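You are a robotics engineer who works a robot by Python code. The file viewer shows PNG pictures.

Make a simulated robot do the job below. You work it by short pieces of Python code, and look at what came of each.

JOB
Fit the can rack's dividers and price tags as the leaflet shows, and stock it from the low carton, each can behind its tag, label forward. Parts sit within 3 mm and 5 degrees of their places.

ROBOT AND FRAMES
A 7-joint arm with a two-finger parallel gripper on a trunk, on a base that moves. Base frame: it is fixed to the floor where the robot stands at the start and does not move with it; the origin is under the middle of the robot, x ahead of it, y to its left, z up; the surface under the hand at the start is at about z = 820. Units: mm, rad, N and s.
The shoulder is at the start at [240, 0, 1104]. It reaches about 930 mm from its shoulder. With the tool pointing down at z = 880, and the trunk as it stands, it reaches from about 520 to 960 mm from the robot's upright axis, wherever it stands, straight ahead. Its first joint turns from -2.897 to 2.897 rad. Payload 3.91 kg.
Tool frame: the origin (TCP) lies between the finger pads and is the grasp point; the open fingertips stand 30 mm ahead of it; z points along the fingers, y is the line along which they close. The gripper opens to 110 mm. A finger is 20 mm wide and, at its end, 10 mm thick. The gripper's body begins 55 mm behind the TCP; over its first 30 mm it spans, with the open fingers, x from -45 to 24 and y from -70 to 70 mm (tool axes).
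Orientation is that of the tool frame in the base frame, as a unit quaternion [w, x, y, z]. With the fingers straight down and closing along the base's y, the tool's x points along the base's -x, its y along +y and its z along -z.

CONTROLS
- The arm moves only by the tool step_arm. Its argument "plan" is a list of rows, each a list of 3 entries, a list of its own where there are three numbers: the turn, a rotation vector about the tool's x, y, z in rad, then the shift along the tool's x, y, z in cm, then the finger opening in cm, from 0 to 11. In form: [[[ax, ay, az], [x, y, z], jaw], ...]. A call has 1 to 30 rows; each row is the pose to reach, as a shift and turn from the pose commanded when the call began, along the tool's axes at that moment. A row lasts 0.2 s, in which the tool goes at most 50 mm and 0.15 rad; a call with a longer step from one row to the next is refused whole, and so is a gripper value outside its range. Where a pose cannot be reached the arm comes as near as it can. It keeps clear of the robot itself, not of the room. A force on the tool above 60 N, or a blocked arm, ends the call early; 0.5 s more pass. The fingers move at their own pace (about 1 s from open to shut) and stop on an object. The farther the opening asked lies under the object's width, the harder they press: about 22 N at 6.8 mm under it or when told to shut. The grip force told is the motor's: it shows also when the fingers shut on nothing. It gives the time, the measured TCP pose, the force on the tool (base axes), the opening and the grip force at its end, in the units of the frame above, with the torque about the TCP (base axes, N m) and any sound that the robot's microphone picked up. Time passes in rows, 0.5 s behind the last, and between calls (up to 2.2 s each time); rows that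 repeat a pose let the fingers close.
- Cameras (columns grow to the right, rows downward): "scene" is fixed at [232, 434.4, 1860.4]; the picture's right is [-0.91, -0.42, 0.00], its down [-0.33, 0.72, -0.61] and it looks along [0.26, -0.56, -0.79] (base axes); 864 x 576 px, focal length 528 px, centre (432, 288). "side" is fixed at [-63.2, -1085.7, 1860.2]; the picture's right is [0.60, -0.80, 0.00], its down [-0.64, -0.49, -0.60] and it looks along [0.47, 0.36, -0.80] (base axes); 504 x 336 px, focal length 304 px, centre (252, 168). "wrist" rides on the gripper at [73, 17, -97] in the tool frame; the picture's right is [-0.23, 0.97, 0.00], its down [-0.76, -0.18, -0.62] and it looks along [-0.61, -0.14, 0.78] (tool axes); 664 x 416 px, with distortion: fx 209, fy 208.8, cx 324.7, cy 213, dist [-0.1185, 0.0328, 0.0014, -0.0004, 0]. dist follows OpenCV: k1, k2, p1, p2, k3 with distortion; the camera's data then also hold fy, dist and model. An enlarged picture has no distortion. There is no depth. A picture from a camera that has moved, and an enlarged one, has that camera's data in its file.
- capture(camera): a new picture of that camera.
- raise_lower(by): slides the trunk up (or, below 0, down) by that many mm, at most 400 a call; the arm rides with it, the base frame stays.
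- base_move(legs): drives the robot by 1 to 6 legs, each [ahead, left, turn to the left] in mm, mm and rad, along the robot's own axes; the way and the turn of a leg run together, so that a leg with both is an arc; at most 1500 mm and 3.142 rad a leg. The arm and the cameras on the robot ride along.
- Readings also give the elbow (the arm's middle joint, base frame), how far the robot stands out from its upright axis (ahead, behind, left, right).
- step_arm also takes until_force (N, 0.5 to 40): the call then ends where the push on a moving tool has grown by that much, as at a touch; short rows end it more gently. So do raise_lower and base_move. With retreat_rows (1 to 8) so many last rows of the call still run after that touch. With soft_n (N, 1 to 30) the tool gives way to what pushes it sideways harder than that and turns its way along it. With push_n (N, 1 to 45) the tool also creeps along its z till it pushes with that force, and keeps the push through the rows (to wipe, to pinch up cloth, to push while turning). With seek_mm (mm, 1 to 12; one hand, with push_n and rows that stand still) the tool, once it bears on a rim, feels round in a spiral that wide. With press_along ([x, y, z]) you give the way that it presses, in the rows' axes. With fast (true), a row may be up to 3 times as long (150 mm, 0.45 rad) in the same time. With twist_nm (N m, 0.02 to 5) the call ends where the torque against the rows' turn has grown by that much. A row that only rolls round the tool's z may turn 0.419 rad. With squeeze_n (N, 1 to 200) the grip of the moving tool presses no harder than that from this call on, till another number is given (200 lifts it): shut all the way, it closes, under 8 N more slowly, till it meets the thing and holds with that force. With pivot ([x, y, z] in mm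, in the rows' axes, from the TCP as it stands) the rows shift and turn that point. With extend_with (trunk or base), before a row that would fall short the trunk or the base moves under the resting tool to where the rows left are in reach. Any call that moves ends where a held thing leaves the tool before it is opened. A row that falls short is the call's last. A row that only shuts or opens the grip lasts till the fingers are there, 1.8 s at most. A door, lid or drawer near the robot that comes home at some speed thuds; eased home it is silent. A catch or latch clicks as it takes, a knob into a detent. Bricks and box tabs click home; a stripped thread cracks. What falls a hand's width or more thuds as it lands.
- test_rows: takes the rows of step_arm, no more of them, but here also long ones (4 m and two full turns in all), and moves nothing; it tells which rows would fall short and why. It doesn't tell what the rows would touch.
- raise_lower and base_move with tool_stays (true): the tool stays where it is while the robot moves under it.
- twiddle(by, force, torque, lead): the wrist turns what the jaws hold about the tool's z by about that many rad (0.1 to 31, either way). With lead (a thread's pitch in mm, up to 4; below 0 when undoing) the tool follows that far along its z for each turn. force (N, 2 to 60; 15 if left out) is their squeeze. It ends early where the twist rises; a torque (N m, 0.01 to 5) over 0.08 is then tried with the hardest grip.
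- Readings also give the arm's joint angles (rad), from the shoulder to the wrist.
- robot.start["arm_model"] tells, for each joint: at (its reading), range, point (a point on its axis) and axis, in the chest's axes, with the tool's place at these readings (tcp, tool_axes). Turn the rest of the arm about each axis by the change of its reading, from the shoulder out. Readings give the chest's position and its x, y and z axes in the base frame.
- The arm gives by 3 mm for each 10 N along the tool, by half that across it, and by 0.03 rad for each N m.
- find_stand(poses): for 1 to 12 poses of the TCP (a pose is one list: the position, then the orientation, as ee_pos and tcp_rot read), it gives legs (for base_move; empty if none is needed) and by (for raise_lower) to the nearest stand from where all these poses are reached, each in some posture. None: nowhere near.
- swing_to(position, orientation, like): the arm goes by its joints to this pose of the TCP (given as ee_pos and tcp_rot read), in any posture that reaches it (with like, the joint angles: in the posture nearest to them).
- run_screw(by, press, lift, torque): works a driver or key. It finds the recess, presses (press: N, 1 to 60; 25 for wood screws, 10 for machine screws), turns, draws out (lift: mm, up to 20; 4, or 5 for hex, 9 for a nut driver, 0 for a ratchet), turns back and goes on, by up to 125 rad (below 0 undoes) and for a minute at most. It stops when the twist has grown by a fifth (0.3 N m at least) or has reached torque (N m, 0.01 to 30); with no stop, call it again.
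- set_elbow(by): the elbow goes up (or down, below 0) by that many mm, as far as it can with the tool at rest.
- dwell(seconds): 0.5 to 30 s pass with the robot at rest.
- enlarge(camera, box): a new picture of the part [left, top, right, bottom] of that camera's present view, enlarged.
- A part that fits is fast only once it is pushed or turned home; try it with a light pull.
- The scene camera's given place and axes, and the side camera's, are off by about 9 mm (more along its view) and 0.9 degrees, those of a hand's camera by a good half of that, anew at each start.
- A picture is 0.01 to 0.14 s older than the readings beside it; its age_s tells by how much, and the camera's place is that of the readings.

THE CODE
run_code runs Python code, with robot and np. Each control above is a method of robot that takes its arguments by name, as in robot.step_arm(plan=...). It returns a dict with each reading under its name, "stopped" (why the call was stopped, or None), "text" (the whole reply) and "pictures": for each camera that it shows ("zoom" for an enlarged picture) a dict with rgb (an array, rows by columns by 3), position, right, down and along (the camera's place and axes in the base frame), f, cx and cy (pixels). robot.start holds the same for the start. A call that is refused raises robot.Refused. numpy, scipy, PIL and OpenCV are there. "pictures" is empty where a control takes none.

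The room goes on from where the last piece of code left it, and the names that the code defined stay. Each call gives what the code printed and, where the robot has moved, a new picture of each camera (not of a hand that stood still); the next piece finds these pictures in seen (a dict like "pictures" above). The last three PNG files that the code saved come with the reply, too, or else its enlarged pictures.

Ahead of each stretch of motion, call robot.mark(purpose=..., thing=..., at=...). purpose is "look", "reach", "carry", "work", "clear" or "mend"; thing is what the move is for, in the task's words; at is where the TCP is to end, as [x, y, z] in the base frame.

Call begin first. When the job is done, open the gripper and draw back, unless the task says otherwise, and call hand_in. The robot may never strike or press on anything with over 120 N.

Request:
begin()

```text
The code runs in /workdir/runs/start0.
t: 0.0
ee_pos: [654.4, 40.5, 1080.4]
tcp_rot: [0.0, 0.0, 1.0, 0.0]
force: [0.6, -0.3, -0.1]
wrist_torque: [-0.02, -0.03, -0.01]
opening: 110.3
gripper_force: 0.0
joint angles: [-1.131, 1.805, 1.232, 1.979, 1.215, 1.777, 2.217]
elbow: [418.9, 298.8, 1200.6]
trunk travel left (down, up): [-619.0, 63.0]
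robot x, y, heading: [-2.4, 0.8, -0.007]
stands out: [705.0, 340.0, 369.0, 340.0]
chest position: [140.3, -0.1, 1104.4]
chest axes: [[1.0, 0.0, 0.0], [0.0, 1.0, 0.0], [0.0, 0.0, 1.0]]
at 0 s; pictures: scene, wrist, side
```

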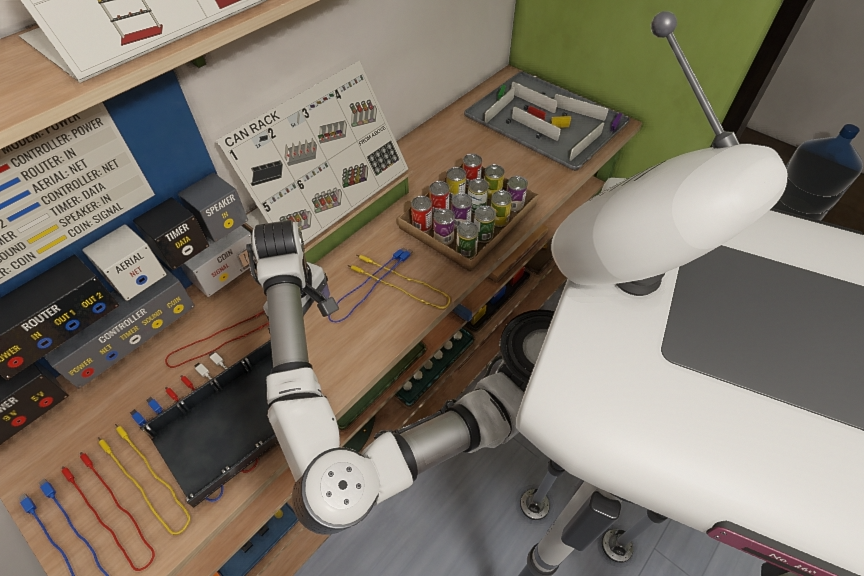

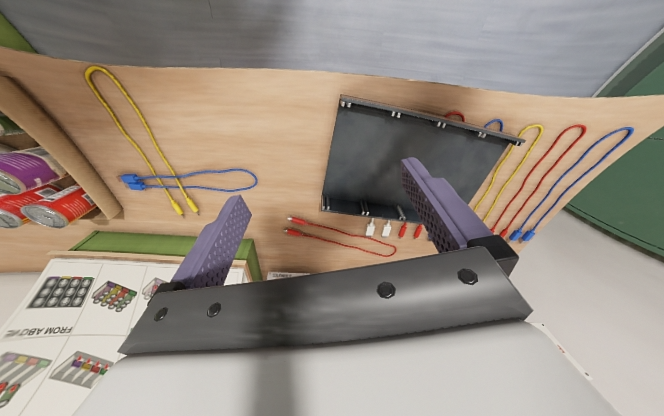

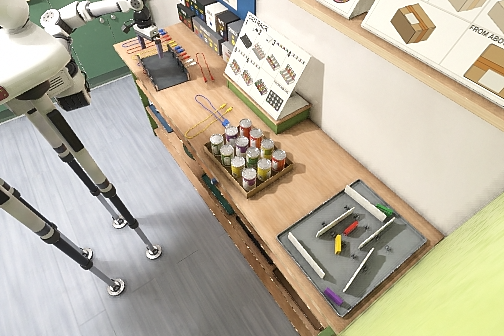

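```python
from PIL import Image
import cv2, json
def save(p,name):
    Image.fromarray(np.asarray(p['rgb']).astype(np.uint8)).save(name)
print({k:v for k,v in robot.start.items() if k not in('pictures','text')})
for k,p in robot.start['pictures'].items():
    print(k,{a:b for a,b in p.items() if a!='rgb'})
r=robot.enlarge(camera='scene',box=[210,50,420,250]); save(r['pictures']['zoom'],'a.png'); print(r['text'])
print({a:b for a,b in r['pictures']['zoom'].items() if a!='rgb'})
r=robot.enlarge(camera='scene',box=[455,60,645,180]); save(r['pictures']['zoom'],'b.png')
r=robot.enlarge(camera='scene',box=[390,140,550,275]); save(r['pictures']['zoom'],'c.png')
```

```text
{'stopped': None, 't': 0.0, 'ee_pos': [654.4, 40.5, 1080.4], 'tcp_rot': [0.0, 0.0, 1.0, 0.0], 'force': [0.6, -0.3, -0.1], 'wrist_torque': [-0.02, -0.03, -0.01], 'opening': 110.3, 'gripper_force': 0.0, 'joint angles': [-1.131, 1.805, 1.232, 1.979, 1.215, 1.777, 2.217], 'elbow': [418.9, 298.8, 1200.6], 'trunk travel left (down, up)': [-619.0, 63.0], 'robot x, y, heading': [-2.4, 0.8, -0.007], 'stands out': [705.0, 340.0, 369.0, 340.0], 'chest position': [140.3, -0.1, 1104.4], 'chest axes': [[1.0, 0.0, 0.0], [0.0, 1.0, 0.0], [0.0, 0.0, 1.0]], 'arm_model': {'at': [-1.13132, 1.80502, 1.23185, 1.97973, 1.2144, 1.77657, 2.2157], 'range': [[-2.86234, 2.86234], [-1.15192, 2.16421], [-2.56563, 2.56563], [0.03491, 2.56563], [-2.86234, 2.86234], [-2.00713, 2.00713], [-3.00197, 3.00197]], 'point': [[100.0, 0.0, 100.0], [100.0, 0.0, 0.0], [144.7, 95.1, 25.1], [277.9, 300.3, 94.9], [370.6, 232.1, 130.5], [514.7, 40.6, 180.6], [514.7, 40.5, 110.6]], 'axis': [[0.0, 0.0, -1.0], [0.905, -0.4254, 0.0], [0.4138, 0.8803, 0.232], [0.3939, 0.0566, -0.9174], [0.5885, -0.7823, 0.2044], [0.7991, 0.6011, 0.0], [0.0001, -0.0001, -1.0]],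 'slides': [False, False, False, False, False, False, False], 'tcp': [514.7, 40.5, -24.4], 'tool_axes': [[-1.0, 0.0, -0.0001], [0.0, 1.0, -0.0001], [0.0001, -0.0001, -1.0]]}}
scene {'position': array([ 232. ,  434.4, 1860.4]), 'right': array([-0.9087, -0.4173,  0.    ]), 'down': array([-0.3299,  0.7183, -0.6125]), 'along': array([ 0.2556, -0.5566, -0.7905]), 'f': 527.8, 'cx': 432.0, 'cy': 288.0, 'age_s': 0.082}
wrist {'position': array([ 582.7,   58.9, 1178. ]), 'right': array([0.2254, 0.9743, 0.0016]), 'down': array([ 0.762 , -0.1773,  0.6229]), 'along': array([ 0.6072, -0.1391, -0.7823]), 'f': 209.0, 'cx': 324.7, 'cy': 213.0, 'fy': 208.8, 'dist': array([-0.1185,  0.0328,  0.0014, -0.0004,  0.    ]), 'model': 'radial', 'age_s': 0.028}
side {'position': array([  -63.2, -1085.7,  1860.2]), 'right': array([ 0.6048, -0.7964,  0.    ]), 'down': array([-0.6394, -0.4856, -0.5962]), 'along': array([ 0.4748,  0.3606, -0.8028]), 'f': 303.7, 'cx': 252.0, 'cy': 168.0, 'age_s': 0.068}
2.88 times; it has an f, cx and cy of its own
{'position': array([ 232. ,  434.4, 1860.4]), 'right': array([-0.9087, -0.4173,  0.    ]), 'down': array([-0.3299,  0.7183, -0.6125]), 'along': array([ 0.2556, -0.5566, -0.7905]), 'f': 1520.1, 'cx': 769.0, 'cy': 685.4, 'age_s': 0.082}
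at 0 s; pictures: a.png, b.png, c.png
```

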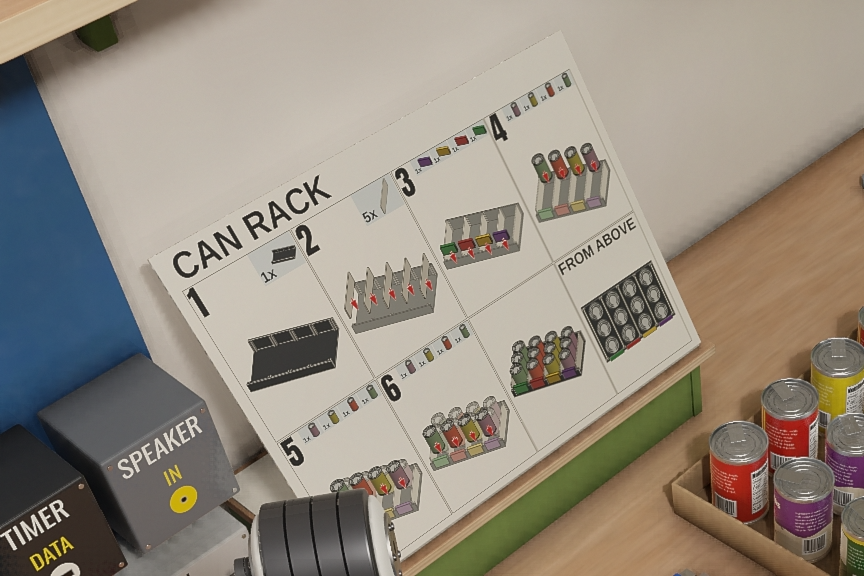

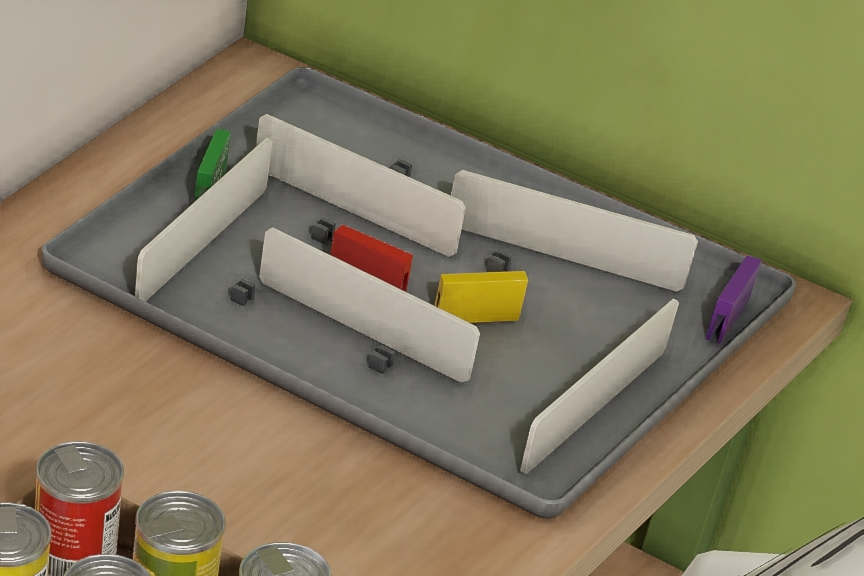

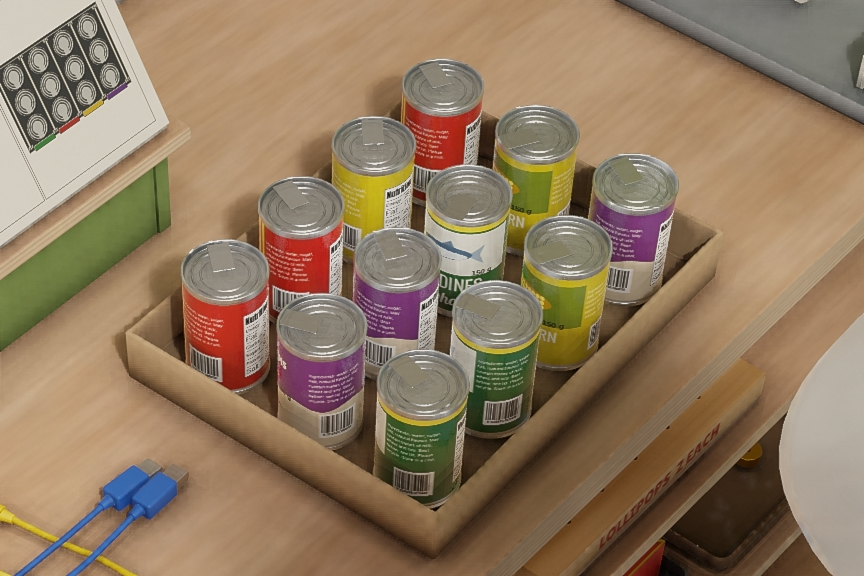

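```python
r=robot.enlarge(camera='scene',box=[240,110,330,200]); save(r['pictures']['zoom'],'a.png'); print(r['text'])
r=robot.enlarge(camera='scene',box=[300,70,390,160]); save(r['pictures']['zoom'],'b.png')
r=robot.enlarge(camera='scene',box=[300,120,410,220]); save(r['pictures']['zoom'],'c.png')
```

```text
6.40 times; it has an f, cx and cy of its own
at 0 s; pictures: a.png, b.png, c.png
```

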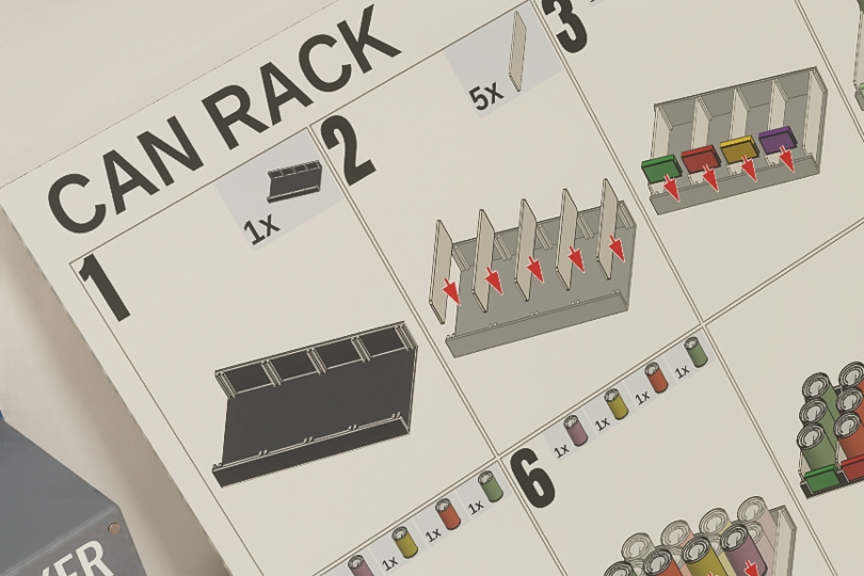

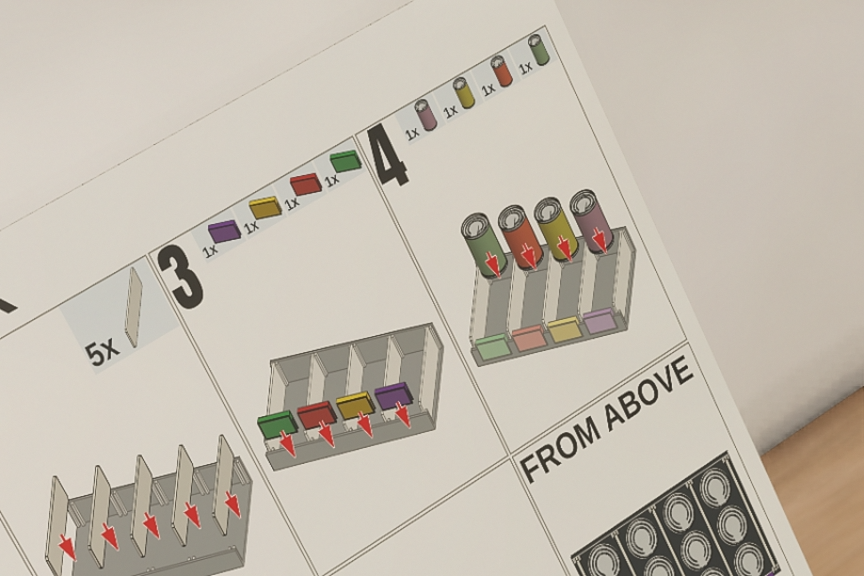

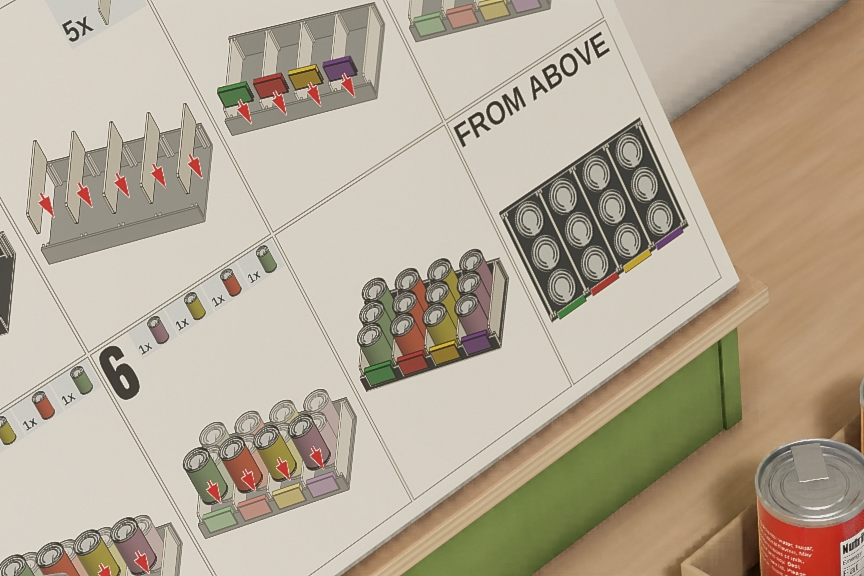

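```python
r=robot.enlarge(camera='scene',box=[120,335,330,515]); save(r['pictures']['zoom'],'a.png'); print(r['text'])
r=robot.enlarge(camera='wrist',box=[300,70,550,250]); save(r['pictures']['zoom'],'b.png')
r=robot.enlarge(camera='side',box=[110,20,230,110]); save(r['pictures']['zoom'],'c.png')
```

```text
3.20 times; it has an f, cx and cy of its own
at 0 s; pictures: a.png, b.png, c.png
```

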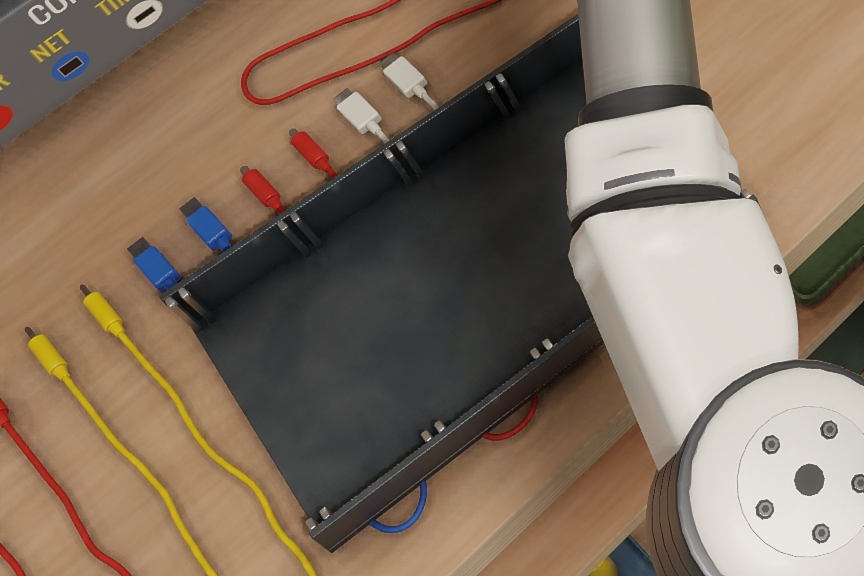

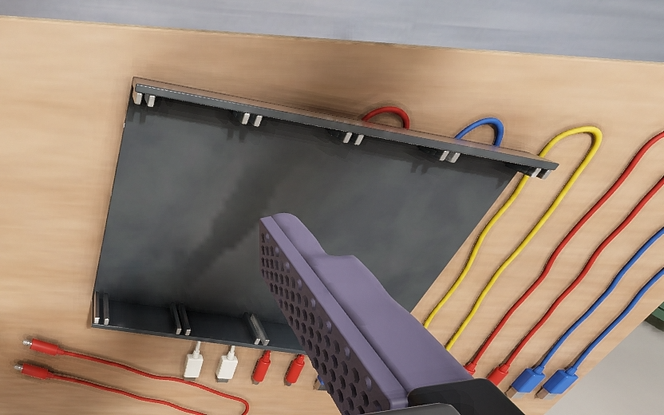

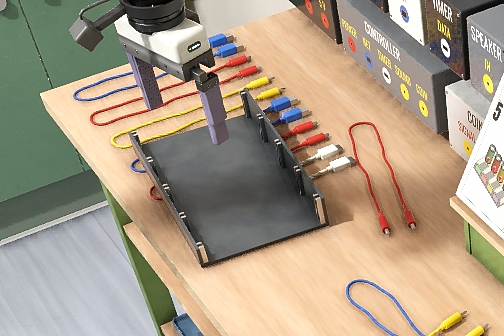

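```python
Z={}
def zoom(cam,box,name=None,key=None):
    r=robot.enlarge(camera=cam,box=[float(b) for b in box]); p=r['pictures']['zoom']
    if name: save(p,name)
    if key: Z[key]=p
    return p
zoom('side',[130,40,200,100],'a.png','s_rack')
zoom('side',[270,170,440,325],'b.png','s_tray')
zoom('side',[195,110,300,205],'c.png','s_cart')
for k in Z: print(k,{a:b for a,b in Z[k].items() if a in('f','cx','cy')},Z[k]['rgb'].shape)
```

```text
s_rack {'f': 1700.7, 'cx': 739.2, 'cy': 716.8} (336, 504, 3)
s_tray {'f': 658.4, 'cx': 28.7, 'cy': -4.3} (336, 504, 3)
s_cart {'f': 1074.2, 'cx': 267.9, 'cy': 205.1} (336, 504, 3)
at 0 s; pictures: a.png, b.png, c.png
```

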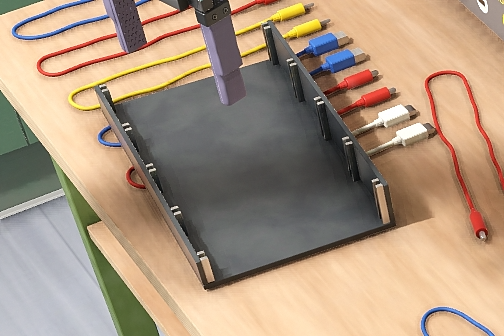

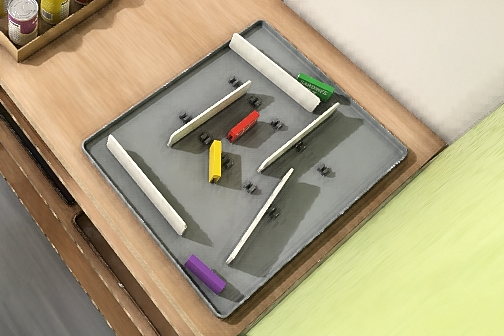

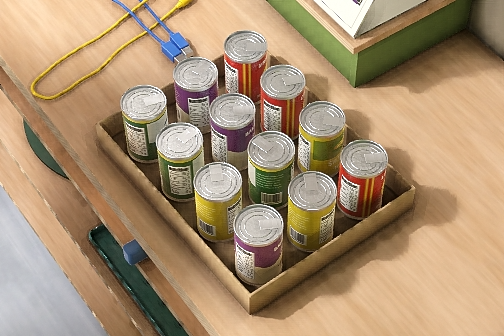

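```python
zoom('scene',[470,70,570,150],'a.png','c_tray1')
zoom('scene',[540,85,640,172],'b.png','c_tray2')
zoom('side',[310,180,410,260],'c.png','s_tray1')
```

```text
at 0 s; pictures: a.png, b.png, c.png
```

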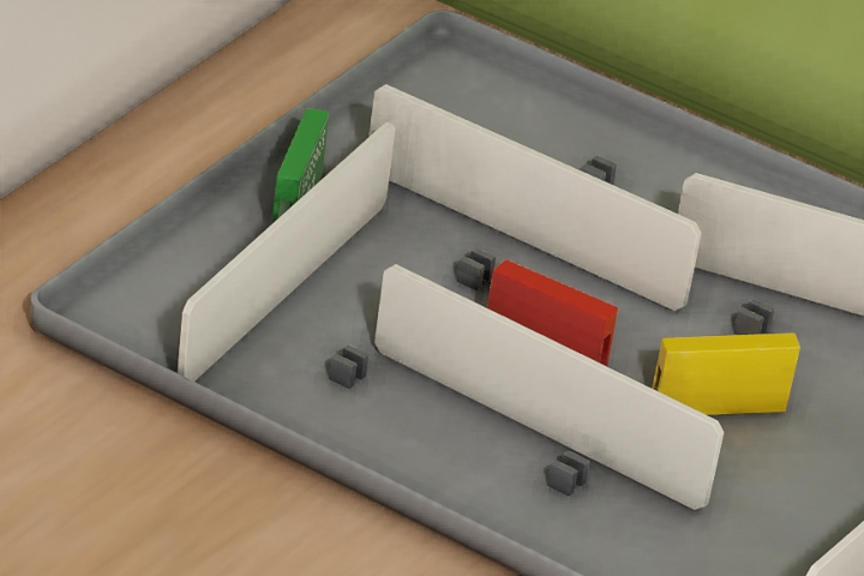

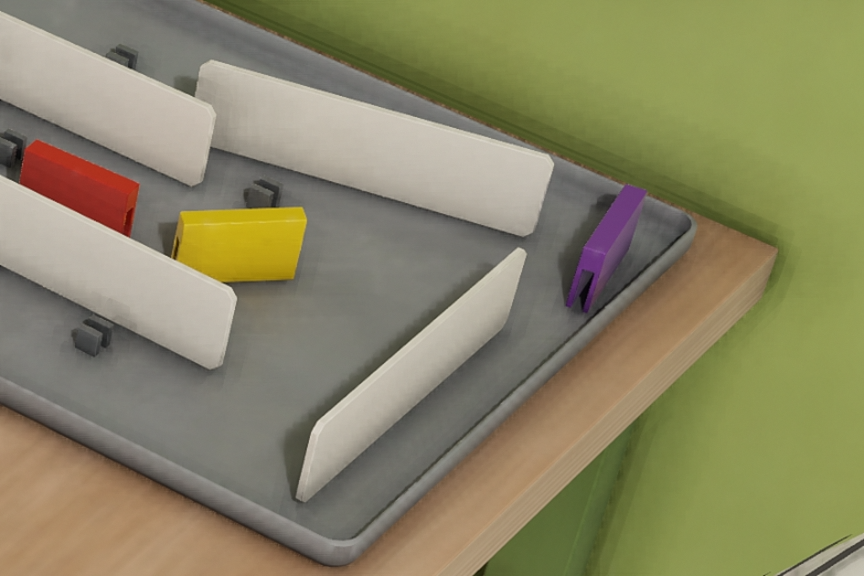

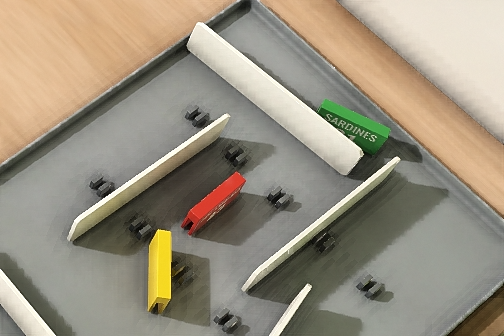

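```python
from scipy.spatial.transform import Rotation as Rot
from scipy.optimize import least_squares
np.set_printoptions(precision=1,suppress=True,linewidth=150)
def ray(p,u,v):
    if 'dist' in p and p.get('dist') is not None and np.any(p['dist']):
        K=np.array([[p['f'],0,p['cx']],[0,p.get('fy',p['f']),p['cy']],[0,0,1]])
        xy=cv2.undistortPointsIter(np.array([[[u,v]]],float),K,np.array(p['dist'],float),None,None,(cv2.TERM_CRITERIA_COUNT|cv2.TERM_CRITERIA_EPS,100,1e-9))[0,0]
        x,y=xy
    else:
        x=(u-p['cx'])/p['f']; y=(v-p['cy'])/p.get('fy',p['f'])
    d=x*np.array(p['right'])+y*np.array(p['down'])+np.array(p['along'])
    return np.array(p['position'],float),d/np.linalg.norm(d)
def onz(p,u,v,z):
    o,d=ray(p,u,v); return o+d*(z-o[2])/d[2]
def tri(*obs):
    A=np.zeros((3,3));b=np.zeros(3);rs=[]
    for p,u,v in obs:
        o,d=ray(p,u,v);M=np.eye(3)-np.outer(d,d);A+=M;b+=M@o;rs.append((o,M))
    X=np.linalg.solve(A,b)
    return X,np.array([np.linalg.norm(M@(X-o)) for o,M in rs])
def proj(p,X):
    X=np.atleast_2d(np.array(X,float))-np.array(p['position'])
    x=X@p['right']/(X@p['along']);y=X@p['down']/(X@p['along'])
    if 'dist' in p and p.get('dist') is not None:
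        k1,k2,p1,p2,k3=p['dist'];r2=x*x+y*y;s=1+k1*r2+k2*r2*r2+k3*r2**3
        x,y=x*s+2*p1*x*y+p2*(r2+2*x*x),y*s+p1*(r2+2*y*y)+2*p2*x*y
    return np.stack([x*p['f']+p['cx'],y*p.get('fy',p['f'])+p['cy']],-1)
zoom('scene',[455,60,645,180],None,'c_tray')
zoom('scene',[390,140,550,275],None,'c_cart')
zoom('scene',[120,335,330,515],None,'c_rack')
zoom('wrist',[300,70,550,250],None,'w_rack0')
ct,st=Z['c_tray'],Z['s_tray']
# divider top ends
pairs={'D1a':((140,253),(237,34)),'D1b':((270,139),(319,98)),
 'D2a':((272,229),(249,81)),'D2b':((477,326),(170,136)),
 'D3a':((265,116),(338,103)),'D3b':((463,202),(260,166)),
 'D4a':((460,172),(292,169)),'D4b':((695,236),(228,259)),
 'D5a':((533,420),(111,136)),'D5b':((676,300),(185,224)),
 'tray_c1':((42,252),(260,21)),'tray_c2':((552,506),(83,145)),'tray_c3':((793,279),(222,316)),'tray_c4':((300,69),(407,152))}
for k,(a,b) in pairs.items(): print(k,*tri((ct,*a),(st,*b)))
cc,sc=Z['c_cart'],Z['s_cart']
cans={'r1':((224,270),(245,45)),'r2':((301,206),(283,81)),'y3':((373,145),(321,118)),'r4':((442,86),(364,158)),
'p1':((321,324),(196,73)),'p2':((396,257),(232,110)),'g3':((467,194),(271,149)),'y4':((536,133),(312,190)),
'g1':((421,383),(143,102)),'g2':((497,312),(180,141)),'y3b':((567,247),(218,182)),'p4':((636,183),(259,224))}
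for k,(a,b) in cans.items(): print(k,*tri((cc,*a),(sc,*b)))
cr,sr=Z['c_rack'],Z['s_rack']
for k,(a,b) in {'backL':((162,297),(268,21)),'frontL':((312,536),(97,88))}.items(): print(k,*tri((cr,*a),(sr,*b)))
wr=Z['w_rack0']
for k,(a,b) in {'backRtop':((91,326),(386,180)),'frontRtop':((133,82),(198,256)),'frontL':((558,165),(97,88))}.items(): print(k,*tri((wr,*a),(sr,*b)))
```

```text
D1a [ 692.5 -990.1  860.7] [4.1 4.1]
D1b [  655.3 -1159.8   864.7] [3.8 3.8]
D2a [  615.1 -1051.    864.3] [4.8 4.8]
D2b [ 445.8 -994.7  867.5] [8.1 8.1]
D3a [  668.6 -1189.5   862.7] [5. 5.]
D3b [  493.6 -1134.4   864.2] [12.1 12.1]
D4a [  512.6 -1175.8   864.3] [6. 6.]
D4b [  332.  -1159.    867.9] [11.3 11.3]
D5a [ 386.5 -917.6  864.4] [5.7 5.7]
D5b [  332.3 -1083.5   867.5] [5.1 5.1]
tray_c1 [  772.8 -1008.4   826.8] [5.2 5.2]
tray_c2 [ 358.  -883.2  830. ] [4. 4.]
tray_c3 [  263.5 -1189.6   837. ] [6.9 6.9]
tray_c4 [  678.8 -1319.8   827.7] [7.3 7.3]
r1 [ 683.9 -482.6  903.4] [0.3 0.3]
r2 [ 664.9 -556.3  902.3] [0.7 0.7]
y3 [ 645.3 -627.8  902.6] [1.7 1.7]
r4 [ 626.9 -702.2  901.7] [2.2 2.2]
p1 [ 610.4 -464.4  903.4] [0.7 0.7]
p2 [ 591.  -536.6  903.3] [1.7 1.7]
g3 [ 572.3 -609.3  902.4] [2.2 2.2]
y4 [ 552.8 -682.2  902.8] [2.6 2.6]
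g1 [ 536.5 -443.9  903.1] [1.4 1.4]
g2 [ 517.1 -518.1  902.8] [1.7 1.7]
y3b [ 498.1 -590.5  901.7] [2.3 2.3]
p4 [ 478.7 -663.5  903. ] [1.9 1.9]
backL [935.6 291.6 870.4] [6.2 6.2]
frontL [763.6 364.1 854.1] [5.8 5.8]
backRtop [813.6  -1.1 877. ] [3.5 3.5]
frontRtop [636.3  67.9 869.2] [4.6 4.6]
frontL [756.7 353.2 865.6] [5.5 5.5]
at 0 s; pictures: 018_zoom.png, 019_zoom.png, 020_zoom.png
```

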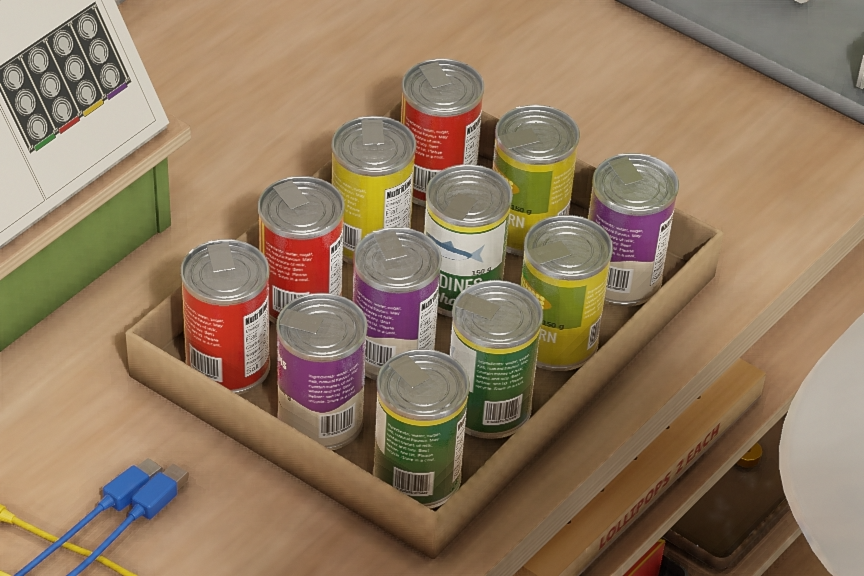

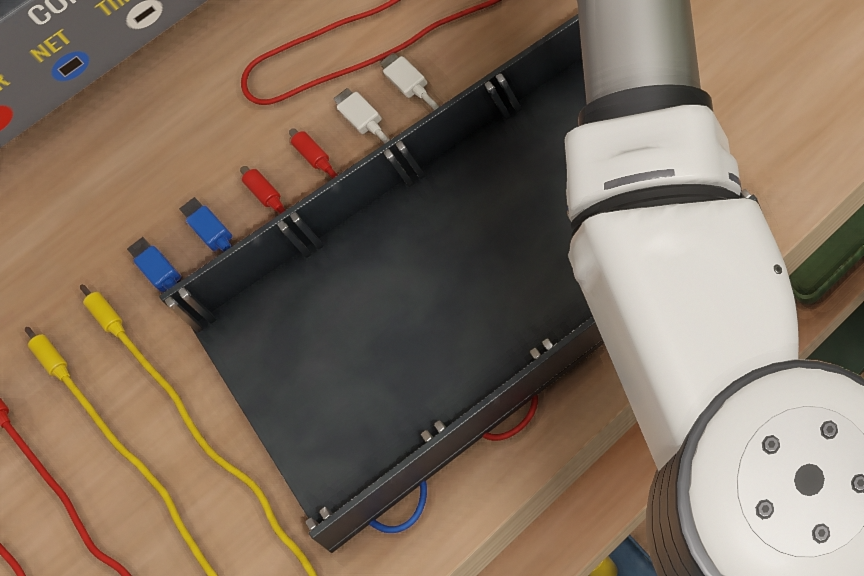

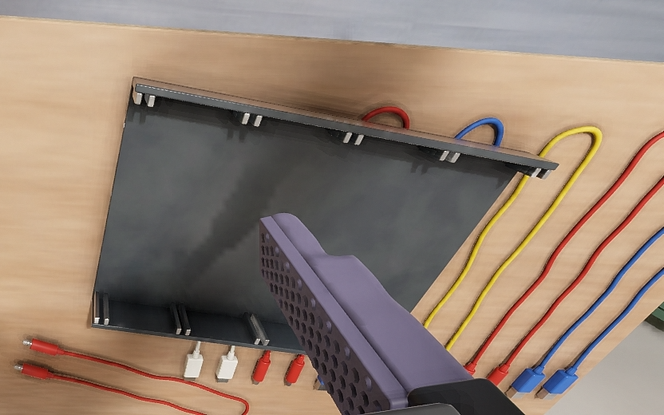

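```python
import time
S0=robot.start['pictures']
sc0,sd0,wr0=S0['scene'],S0['side'],S0['wrist']
for n,(u,v) in {'corner':(641,122),'edge1':(560,203),'edge2':(340,414),'edge3':(160,576),'backcorner':(510,66),'back2':(410,130)}.items(): print(n,onz(sc0,u,v,820))
for n,(u,v) in {'near left':(114,47),'edge':(200,171),'edge':(300,305),'backcorner':(444,237)}.items(): print(n,onz(sd0,u,v,820))
zoom('wrist',[170,170,290,290],'a.png','w_fl')
zoom('wrist',[380,140,500,260],'b.png','w_fr')
zoom('side',[125,10,185,66],'c.png','s_hand')
```

```text
corner [  231.2 -1214.9   820. ]
edge1 [ 364.9 -728.7  820. ]
edge2 [604.3  87.4 820. ]
edge3 [735.1 481.  820. ]
backcorner [  739.8 -1362.6   820. ]
back2 [ 904.1 -858.1  820. ]
near left [773.6 599.8 820. ]
edge [  210.5 -1070.5   820. ]
backcorner [  726.  -1366.4   820. ]
at 0 s; pictures: a.png, b.png, c.png
```

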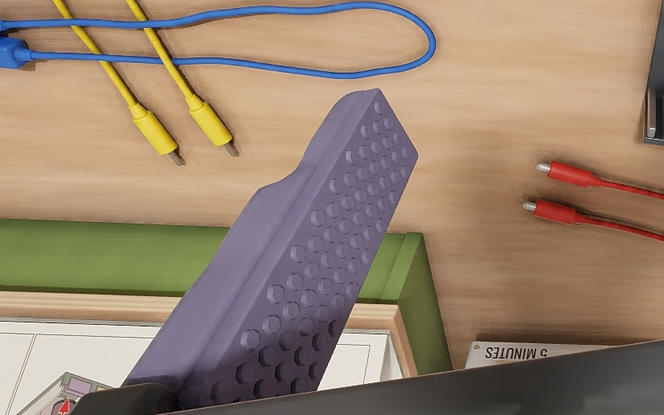

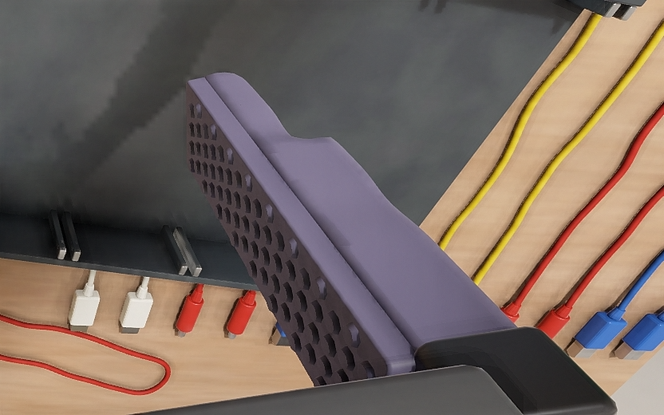

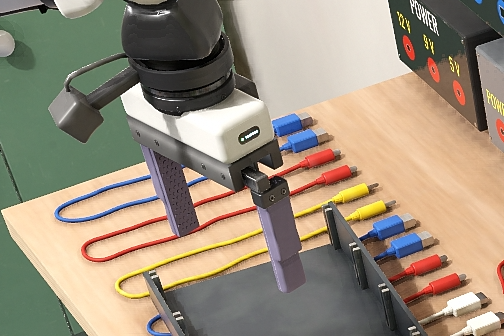

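```python
def Rq(q): return Rot.from_quat([q[1],q[2],q[3],q[0]]).as_matrix()
def qR(R):
    x,y,z,w=Rot.from_matrix(R).as_quat(); return [float(w),float(x),float(y),float(z)]
P0=np.array(robot.start['ee_pos']);R0=Rq(robot.start['tcp_rot'])
print(R0.T@(wr0['position']-P0), [np.round(R0.T@wr0[k],4).tolist() for k in('right','down','along')])
for k in ('w_fl','w_fr','s_hand'):
    p=Z[k]; print(k,{a:np.round(b,4).tolist() for a,b in p.items() if a!='rgb'})
    for sy in(-1,1):
        for sx in(1,-1):
            print(sy,sx,proj(p,P0+R0@np.array([10*sx,55*sy,30])))
zoom('wrist',[325,85,425,147],'a.png','w_r1')
zoom('wrist',[305,180,405,242],'b.png','w_r2')
zoom('wrist',[430,105,530,167],'c.png','w_r3')
```

```text
[ 71.7  18.4 -97.6] [[-0.2254, 0.9743, -0.0016], [-0.762, -0.1773, -0.6229], [-0.6072, -0.1391, 0.7823]]
w_fl {'position': [582.7, 58.9, 1178.0], 'right': [0.2254, 0.9743, 0.0016], 'down': [0.762, -0.1773, 0.6229], 'along': [0.6072, -0.1391, -0.7823], 'f': 672.2, 'cx': 655.7, 'cy': 148.8, 'age_s': 0.028}
-1 1 [[392.2  60.1]]
-1 -1 [[431.3 131.1]]
1 1 [[906.7 -49.3]]
1 -1 [[906.6  38.4]]
w_fr {'position': [582.7, 58.9, 1178.0], 'right': [0.2254, 0.9743, 0.0016], 'down': [0.762, -0.1773, 0.6229], 'along': [0.6072, -0.1391, -0.7823], 'f': 661.0, 'cx': -60.4, 'cy': 254.1, 'age_s': 0.028}
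-1 1 [[-319.5  166.9]]
-1 -1 [[-281.1  236.7]]
1 1 [[186.4  59.3]]
1 -1 [[186.3 145.5]]
s_hand {'position': [-63.2, -1085.7, 1860.2], 'right': [0.6048, -0.7964, 0.0], 'down': [-0.6394, -0.4856, -0.5962], 'along': [0.4748, 0.3606, -0.8028], 'f': 1822.2, 'cx': 834.0, 'cy': 948.0, 'age_s': 0.068}
-1 1 [[269.5 297.6]]
-1 -1 [[289.3 285.2]]
1 1 [[172.3 247. ]]
1 -1 [[192.2 235.3]]
at 0 s; pictures: a.png, b.png, c.png
```

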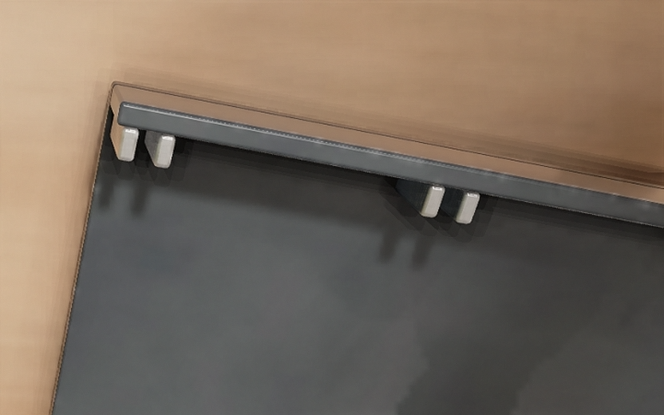

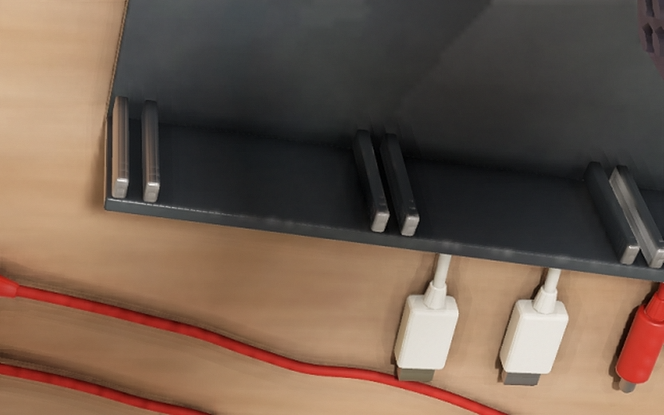

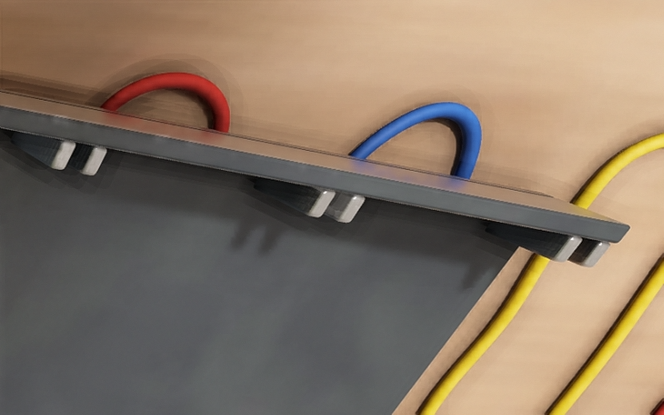

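```python
zoom('scene',[140,370,284,466],'a.png','c_r1')
zoom('scene',[170,420,314,516],'b.png','c_r2')
p=zoom('side',[135,42,205,89],None,'s_r1')
Image.fromarray(p['rgb']).resize((1008,672),Image.BICUBIC).save('c.png')
```

```text
at 0 s; pictures: a.png, b.png, c.png
```

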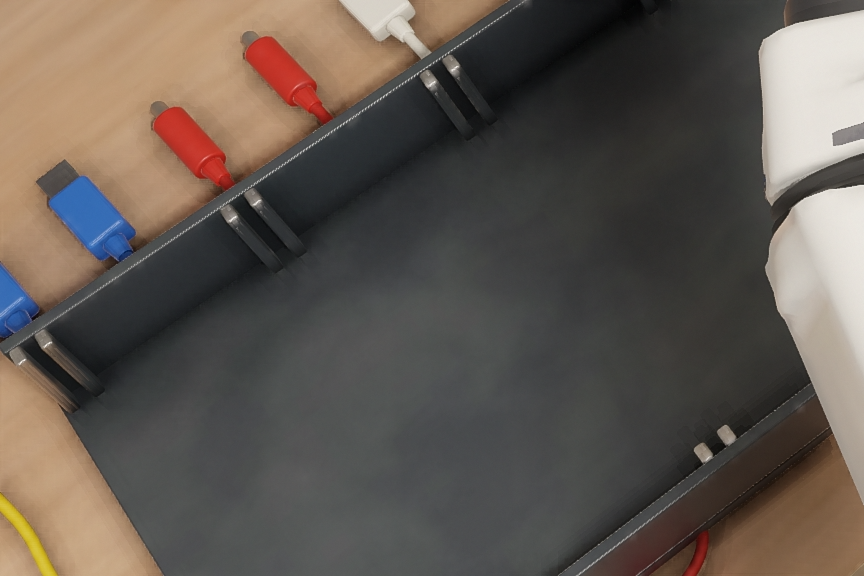

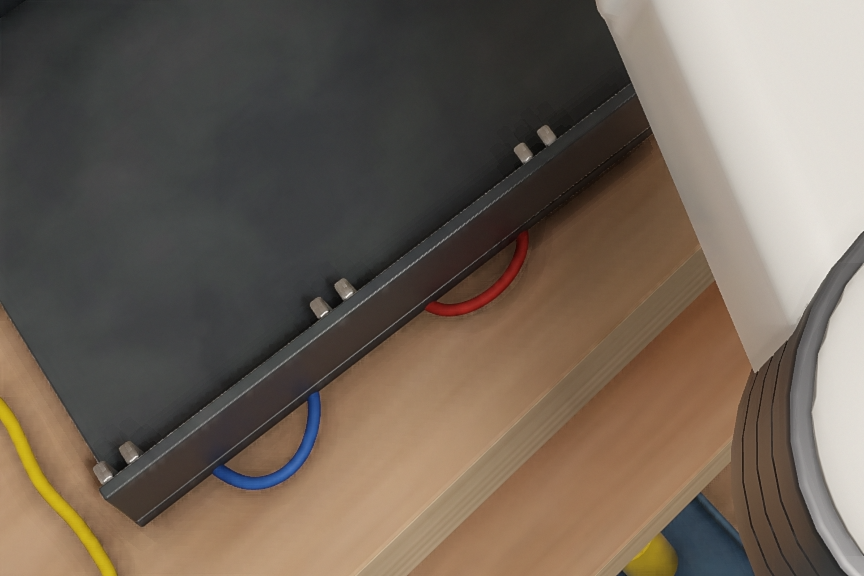

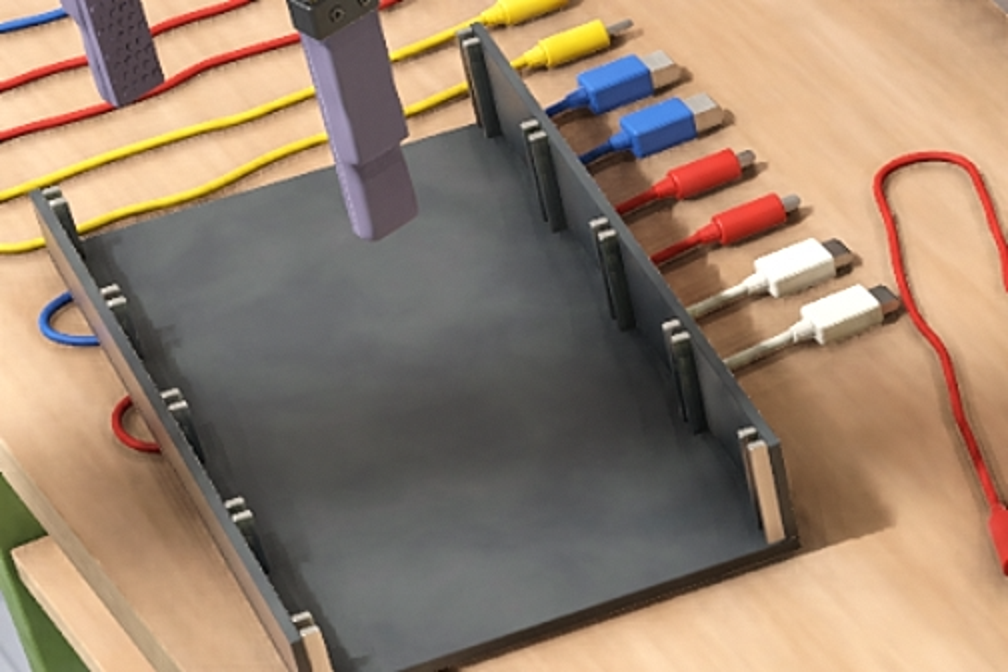

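```python
def camaxes(p): return np.array([p['right'],p['down'],p['along']],float).T
def corr(p,d):
    # d: 3 shift (camera axes, mm), 3 turn (camera axes, rad)
    A=camaxes(p); U,_,Vt=np.linalg.svd(A); A=U@Vt
    q=dict(p); q['position']=np.array(p['position'],float)+A@d[:3]
    B=A@Rot.from_rotvec(d[3:6]).as_matrix(); q['right'],q['down'],q['along']=B.T
    return q
def Rz(a): return np.array([[np.cos(a),-np.sin(a),0],[np.sin(a),np.cos(a),0],[0,0,1]])
def rib(m,side,k,s):
    x,y,th,pitch,g,a,zf,zb=m
    return np.array([x,y,0])+Rz(th)@np.array([a*(1 if side=='b' else -1),(k-2)*pitch+s*g,zb if side=='b' else zf])
ribobs=[]
def addr(key,side,k,m,p_,sc=1):
    ribobs.append((key,side,k,-1,np.array(m)/sc)); ribobs.append((key,side,k,1,np.array(p_)/sc))
addr('w_r1','f',0,(128,145),(165,151));addr('w_r1','f',1,(433,202),(468,208))
addr('w_r3','f',2,(64,155),(94,161));addr('w_r3','f',3,(321,203),(351,208));addr('w_r3','f',4,(567,248),(595,253))
addr('w_r2','b',0,(119,188),(151,192));addr('w_r2','b',1,(379,220),(410,225));addr('w_r2','b',2,(630,253),(657,257))
addr('c_r1','b',4,(43,338),(17,355));addr('c_r1','b',3,(252,196),(228,213));addr('c_r1','b',2,(450,63),(427,78));addr('c_r1','f',2,(727,435),(703,453))
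addr('c_r2','f',4,(129,451),(103,472));addr('c_r2','f',3,(344,289),(320,308));addr('c_r2','f',2,(546,135),(523,153))
for k,(a,b) in zip((4,3,2,1,0),[((52,193),(57,203)),((111,290),(117,302)),((171,394),(177,406)),((235,502),(241,515)),((302,618),(310,631))]): addr('s_r1','f',k,b,a,2)
for k,(a,b) in zip((4,3,2,1,0),[((466,34),(472,44)),((530,126),(537,136)),((599,224),(606,235)),((672,325),(680,337)),((747,433),(756,445))]): addr('s_r1','b',k,b,a,2)
fing=[('w_fl',(10,-55.15,30),(378,89)),('w_fl',(-10,-55.15,30),(417,155)),('w_fr',(10,55.15,30),(187,81)),('w_fr',(-10,55.15,30),(190,170))]
cl=list(cans.items())
def res(x,show=False):
    d={'c':x[0:6],'s':x[6:12],'w':x[12:18]}; m=x[18:26]; zc=x[26]; cxy=x[27:51].reshape(12,2)
    C={k:corr(Z[k],d[k[0]]) for k in set([o[0] for o in ribobs]+['w_fl','w_fr','c_cart','s_cart'])}
    r=[]
    for key,side,k,s,uv in ribobs: r.append((proj(C[key],rib(m,side,k,s))[0]-uv)/1.0)
    for key,X,uv in fing: r.append((proj(C[key],P0+R0@np.array(X))[0]-uv)/4.0)
    for i,(n,(a,b)) in enumerate(cl):
        X=[*cxy[i],zc]; r.append((proj(C['c_cart'],X)[0]-a)/1.2); r.append((proj(C['s_cart'],X)[0]-b)/1.0)
    if show: print(np.array(r).T)
    r=np.concatenate(r)
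    pr=np.concatenate([d['c']/np.array([5,5,8,.009,.009,.009]),d['s']/np.array([5,5,8,.009,.009,.009]),d['w']/np.array([3,3,4,.005,.005,.005])])
    return np.concatenate([r,pr])
x0=np.concatenate([np.zeros(18),[785,180,-0.4,76,4,88,865,877,903],np.array([tri((cc,*a),(sc,*b))[0][:2] for n,(a,b) in cl]).ravel()])
s=least_squares(res,x0,x_scale='jac'); x=s.x; res(x,True)
np.set_printoptions(precision=3)
print(x[:6],x[6:12],x[12:18],x[18:27],np.degrees(x[20]),sep='\n'); print(x[27:].reshape(12,2))
cov=np.linalg.inv(s.jac.T@s.jac); print(np.sqrt(np.diag(cov))[:27])
DC={'c':x[0:6],'s':x[6:12],'w':x[12:18]}; RM=x[18:26].copy()
```

```text
[[-0.3 -0.5  0.  -0.1 -0.8  0.4  0.4 -0.  -0.2 -0.1  1.3  0.5  0.7 -0.4 -1.2  0.5 -0.5  0.  -0.1 -0.1 -0.2  0.  -0.5  0.3  0.2  0.   0.2 -0.5  0.5
   0.3  0.9  0.  -0.  -0.5  0.5 -0.2  0.5 -0.4 -0.5 -0.5 -0.  -0.9  0.6  0.1  0.7  0.  -0.1 -0.4 -0.1 -0.1 -0.2  0.5  0.2 -0.5 -0.1  0.2 -0.1 -0.3
  -0.1  0.3  0.  -0.  -0.   0.2  0.2  0.6  0.2  0.3 -0.   0.4  0.4  0.3  0.2  0.   0.4 -0.4 -0.5 -0.5]
 [-0.6  0.3 -0.9 -0.4 -0.  -0.2 -0.1  0.4  0.4  0.7 -0.2 -0.2  1.1 -0.   0.2 -0.1  0.1  0.3  0.6 -0.2 -0.1  0.2 -0.  -0.4  0.9 -0.2 -0.4 -0.7 -0.
  -0.4 -0.  -0.8  0.2  0.2  0.3  0.   0.4  0.3 -0.3 -0.7 -0.2 -0.5  0.7  0.1  0.2 -0.2  0.5  0.3  0.3 -0.2 -0.3  0.8 -0.1 -0.6  0.2  0.4 -0.3  0.2
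   0.4  0.2 -0.  -0.1  0.1  0.1  0.5 -0.1  0.2 -0.4  0.4  0.1  0.1 -0.8 -0.1 -0.5 -0.6 -1.  -0.3  0.7]]
[ 6.027 -7.477 -5.305 -0.005  0.001  0.004]
[ 1.823 -6.066  1.46  -0.006 -0.003 -0.008]
[ 1.714 -6.158  4.401 -0.002 -0.003  0.008]
[783.598 182.279  -0.399  74.787   4.406  87.493 852.423 868.083 906.08 ]
-22.871372811025733
[[ 676.607 -484.645]
 [ 657.241 -557.595]
 [ 638.112 -629.111]
 [ 619.533 -702.708]
 [ 603.513 -466.568]
 [ 584.416 -538.642]
 [ 565.589 -610.716]
 [ 546.287 -683.399]
 [ 530.043 -446.201]
 [ 510.604 -520.011]
 [ 491.499 -591.705]
 [ 472.2   -664.884]]
[2.914 3.183 4.039 0.003 0.003 0.003 4.027 3.602 6.139 0.002 0.002 0.003 0.528 0.628 1.023 0.003 0.002 0.002 1.367 0.822 0.003 0.333 0.055 0.391
 1.794 1.812 2.079]
at 0 s; pictures: none, as the robot has not moved
```

```python
np.set_printoptions(precision=1)
TH=np.radians(-16.5)
def uv(X): X=np.array(X,float); return (Rz(-TH)@np.array([X[0],X[1],X[2] if len(X)>2 else 0]))
def xy(u,v,z=0): return Rz(TH)@np.array([u,v,z],float)
def CC(key): return corr(Z[key],DC[key[0]])
Z['c0']=sc0;Z['s0']=sd0;Z['w0']=wr0
for k,(a,b) in pairs.items():
    X,e=tri((CC('c_tray'),*a),(CC('s_tray'),*b)); print(k,X,uv(X),e)
for k,(a,b) in {'green':((212,149),(316,81)),'red':((374,240),(243,123)),'yellow':((484,275),(215,159)),'purple':((735,285),(204,270))}.items():
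    X,e=tri((CC('c_tray'),*a),(CC('s_tray'),*b)); print(k,X,uv(X),e)
for k,(a,b) in {'leaf TL':((216,140),(249,12)),'leaf TR':((359,61),(310,53)),'leaf BR':((409,168),(276,121))}.items():
    X,e=tri((CC('c0'),*a),(CC('s0'),*b)); print(k,X,uv(X),e)
for n,(u,v) in {'corner':(641,122),'edge1':(560,203),'edge2':(340,414),'edge3':(160,576),'backcorner':(510,66),'back2':(410,130),'controller bot':(75,390),'ctl2':(192,305),'coin':(208,297)}.items(): print(n,uv(onz(CC('c0'),u,v,820)))
# shelf front edge: intersect planes from both cameras
def plane(p,a,b):
    o,d1=ray(p,*a);_,d2=ray(p,*b);n=np.cross(d1,d2);return o,n/np.linalg.norm(n)
o,n=plane(CC('c0'),(0,132),(300,0))
for px in((310,3),(400,50),(503,110)):
    o2,d=ray(CC('s0'),*px); t=((o-o2)@n)/(d@n); print('shelf',uv(o2+t*d))
print(uv([*RM[:2],0]))
save(robot.capture(camera='scene')['pictures']['scene'],'a.png')
Image.fromarray(sd0['rgb']).resize((1008,672),Image.BICUBIC).save('b.png')
```

```text
D1a [ 684.6 -988.1  866.4] [ 937.1 -752.9  866.4] [0. 0.]
D1b [  647.7 -1156.3   871. ] [ 949.4 -924.7  871. ] [1.6 1.6]
D2a [  607.9 -1048.9   869.9] [ 880.8 -833.   869.9] [0. 0.]
D2b [ 440.1 -994.   871.6] [ 704.3 -828.1  871.6] [3. 3.]
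D3a [  660.8 -1185.6   869.2] [ 970.3 -949.1  869.2] [0.6 0.6]
D3b [  487.6 -1132.5   869.1] [ 789.2 -947.4  869.1] [6.1 6.1]
D4a [  506.5 -1173.3   869.5] [ 818.9 -981.1  869.5] [0.2 0.2]
D4b [  327.4 -1158.1   871.3] [  642.8 -1017.4   871.3] [4.6 4.6]
D5a [ 381.  -917.7  867.9] [ 626.  -771.7  867.9] [0.9 0.9]
D5b [  327.5 -1082.8   871. ] [ 621.5 -945.2  871. ] [1. 1.]
tray_c1 [  764.2 -1005.9   833. ] [1018.4 -747.4  833. ] [1.3 1.3]
tray_c2 [ 352.8 -883.7  832.9] [ 589.2 -747.1  832.9] [0.7 0.7]
tray_c3 [  259.3 -1189.2   839.4] [  586.4 -1066.6   839.4] [0.2 0.2]
tray_c4 [  671.1 -1314.8   834.6] [ 1016.8 -1070.    834.6] [0.7 0.7]
green [  684.9 -1140.1   860.9] [ 980.5 -898.6  860.9] [0.2 0.2]
red [  538.3 -1076.8   861.3] [ 821.9 -879.5  861.3] [2.1 2.1]
yellow [  455.1 -1070.    860.1] [ 740.2 -896.7  860.1] [2.5 2.5]
purple [  293.7 -1138.    856.5] [  604.8 -1007.7   856.5] [0.6 0.6]
leaf TL [1032.1 -228.2 1171. ] [1054.4   74.4 1171. ] [0.5 0.5]
leaf TR [ 906.8 -621.2 1180.1] [1045.9 -338.1 1180.1] [3.8 3.8]
leaf BR [ 761.3 -588.1  915.2] [ 897.  -347.6  915.2] [1.1 1.1]
corner [  555.9 -1100.8   820. ]
edge1 [ 549.1 -599.6  820. ]
edge2 [552.1 251.9 820. ]
edge3 [568.4 669.5 820. ]
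backcorner [ 1084.4 -1098.6   820. ]
back2 [1103.4 -571.6  820. ]
controller bot [1031.1  592.8  820. ]
ctl2 [1035.   294.3  820. ]
coin [1026.1  254.3  820. ]
shelf [ 967.  -375.6 1406.5]
shelf [1117.3 -637.8 1325.5]
shelf [1125.7 -961.4 1317.8]
[699.6 397.3   0. ]
at 0 s; pictures: a.png, b.png
```

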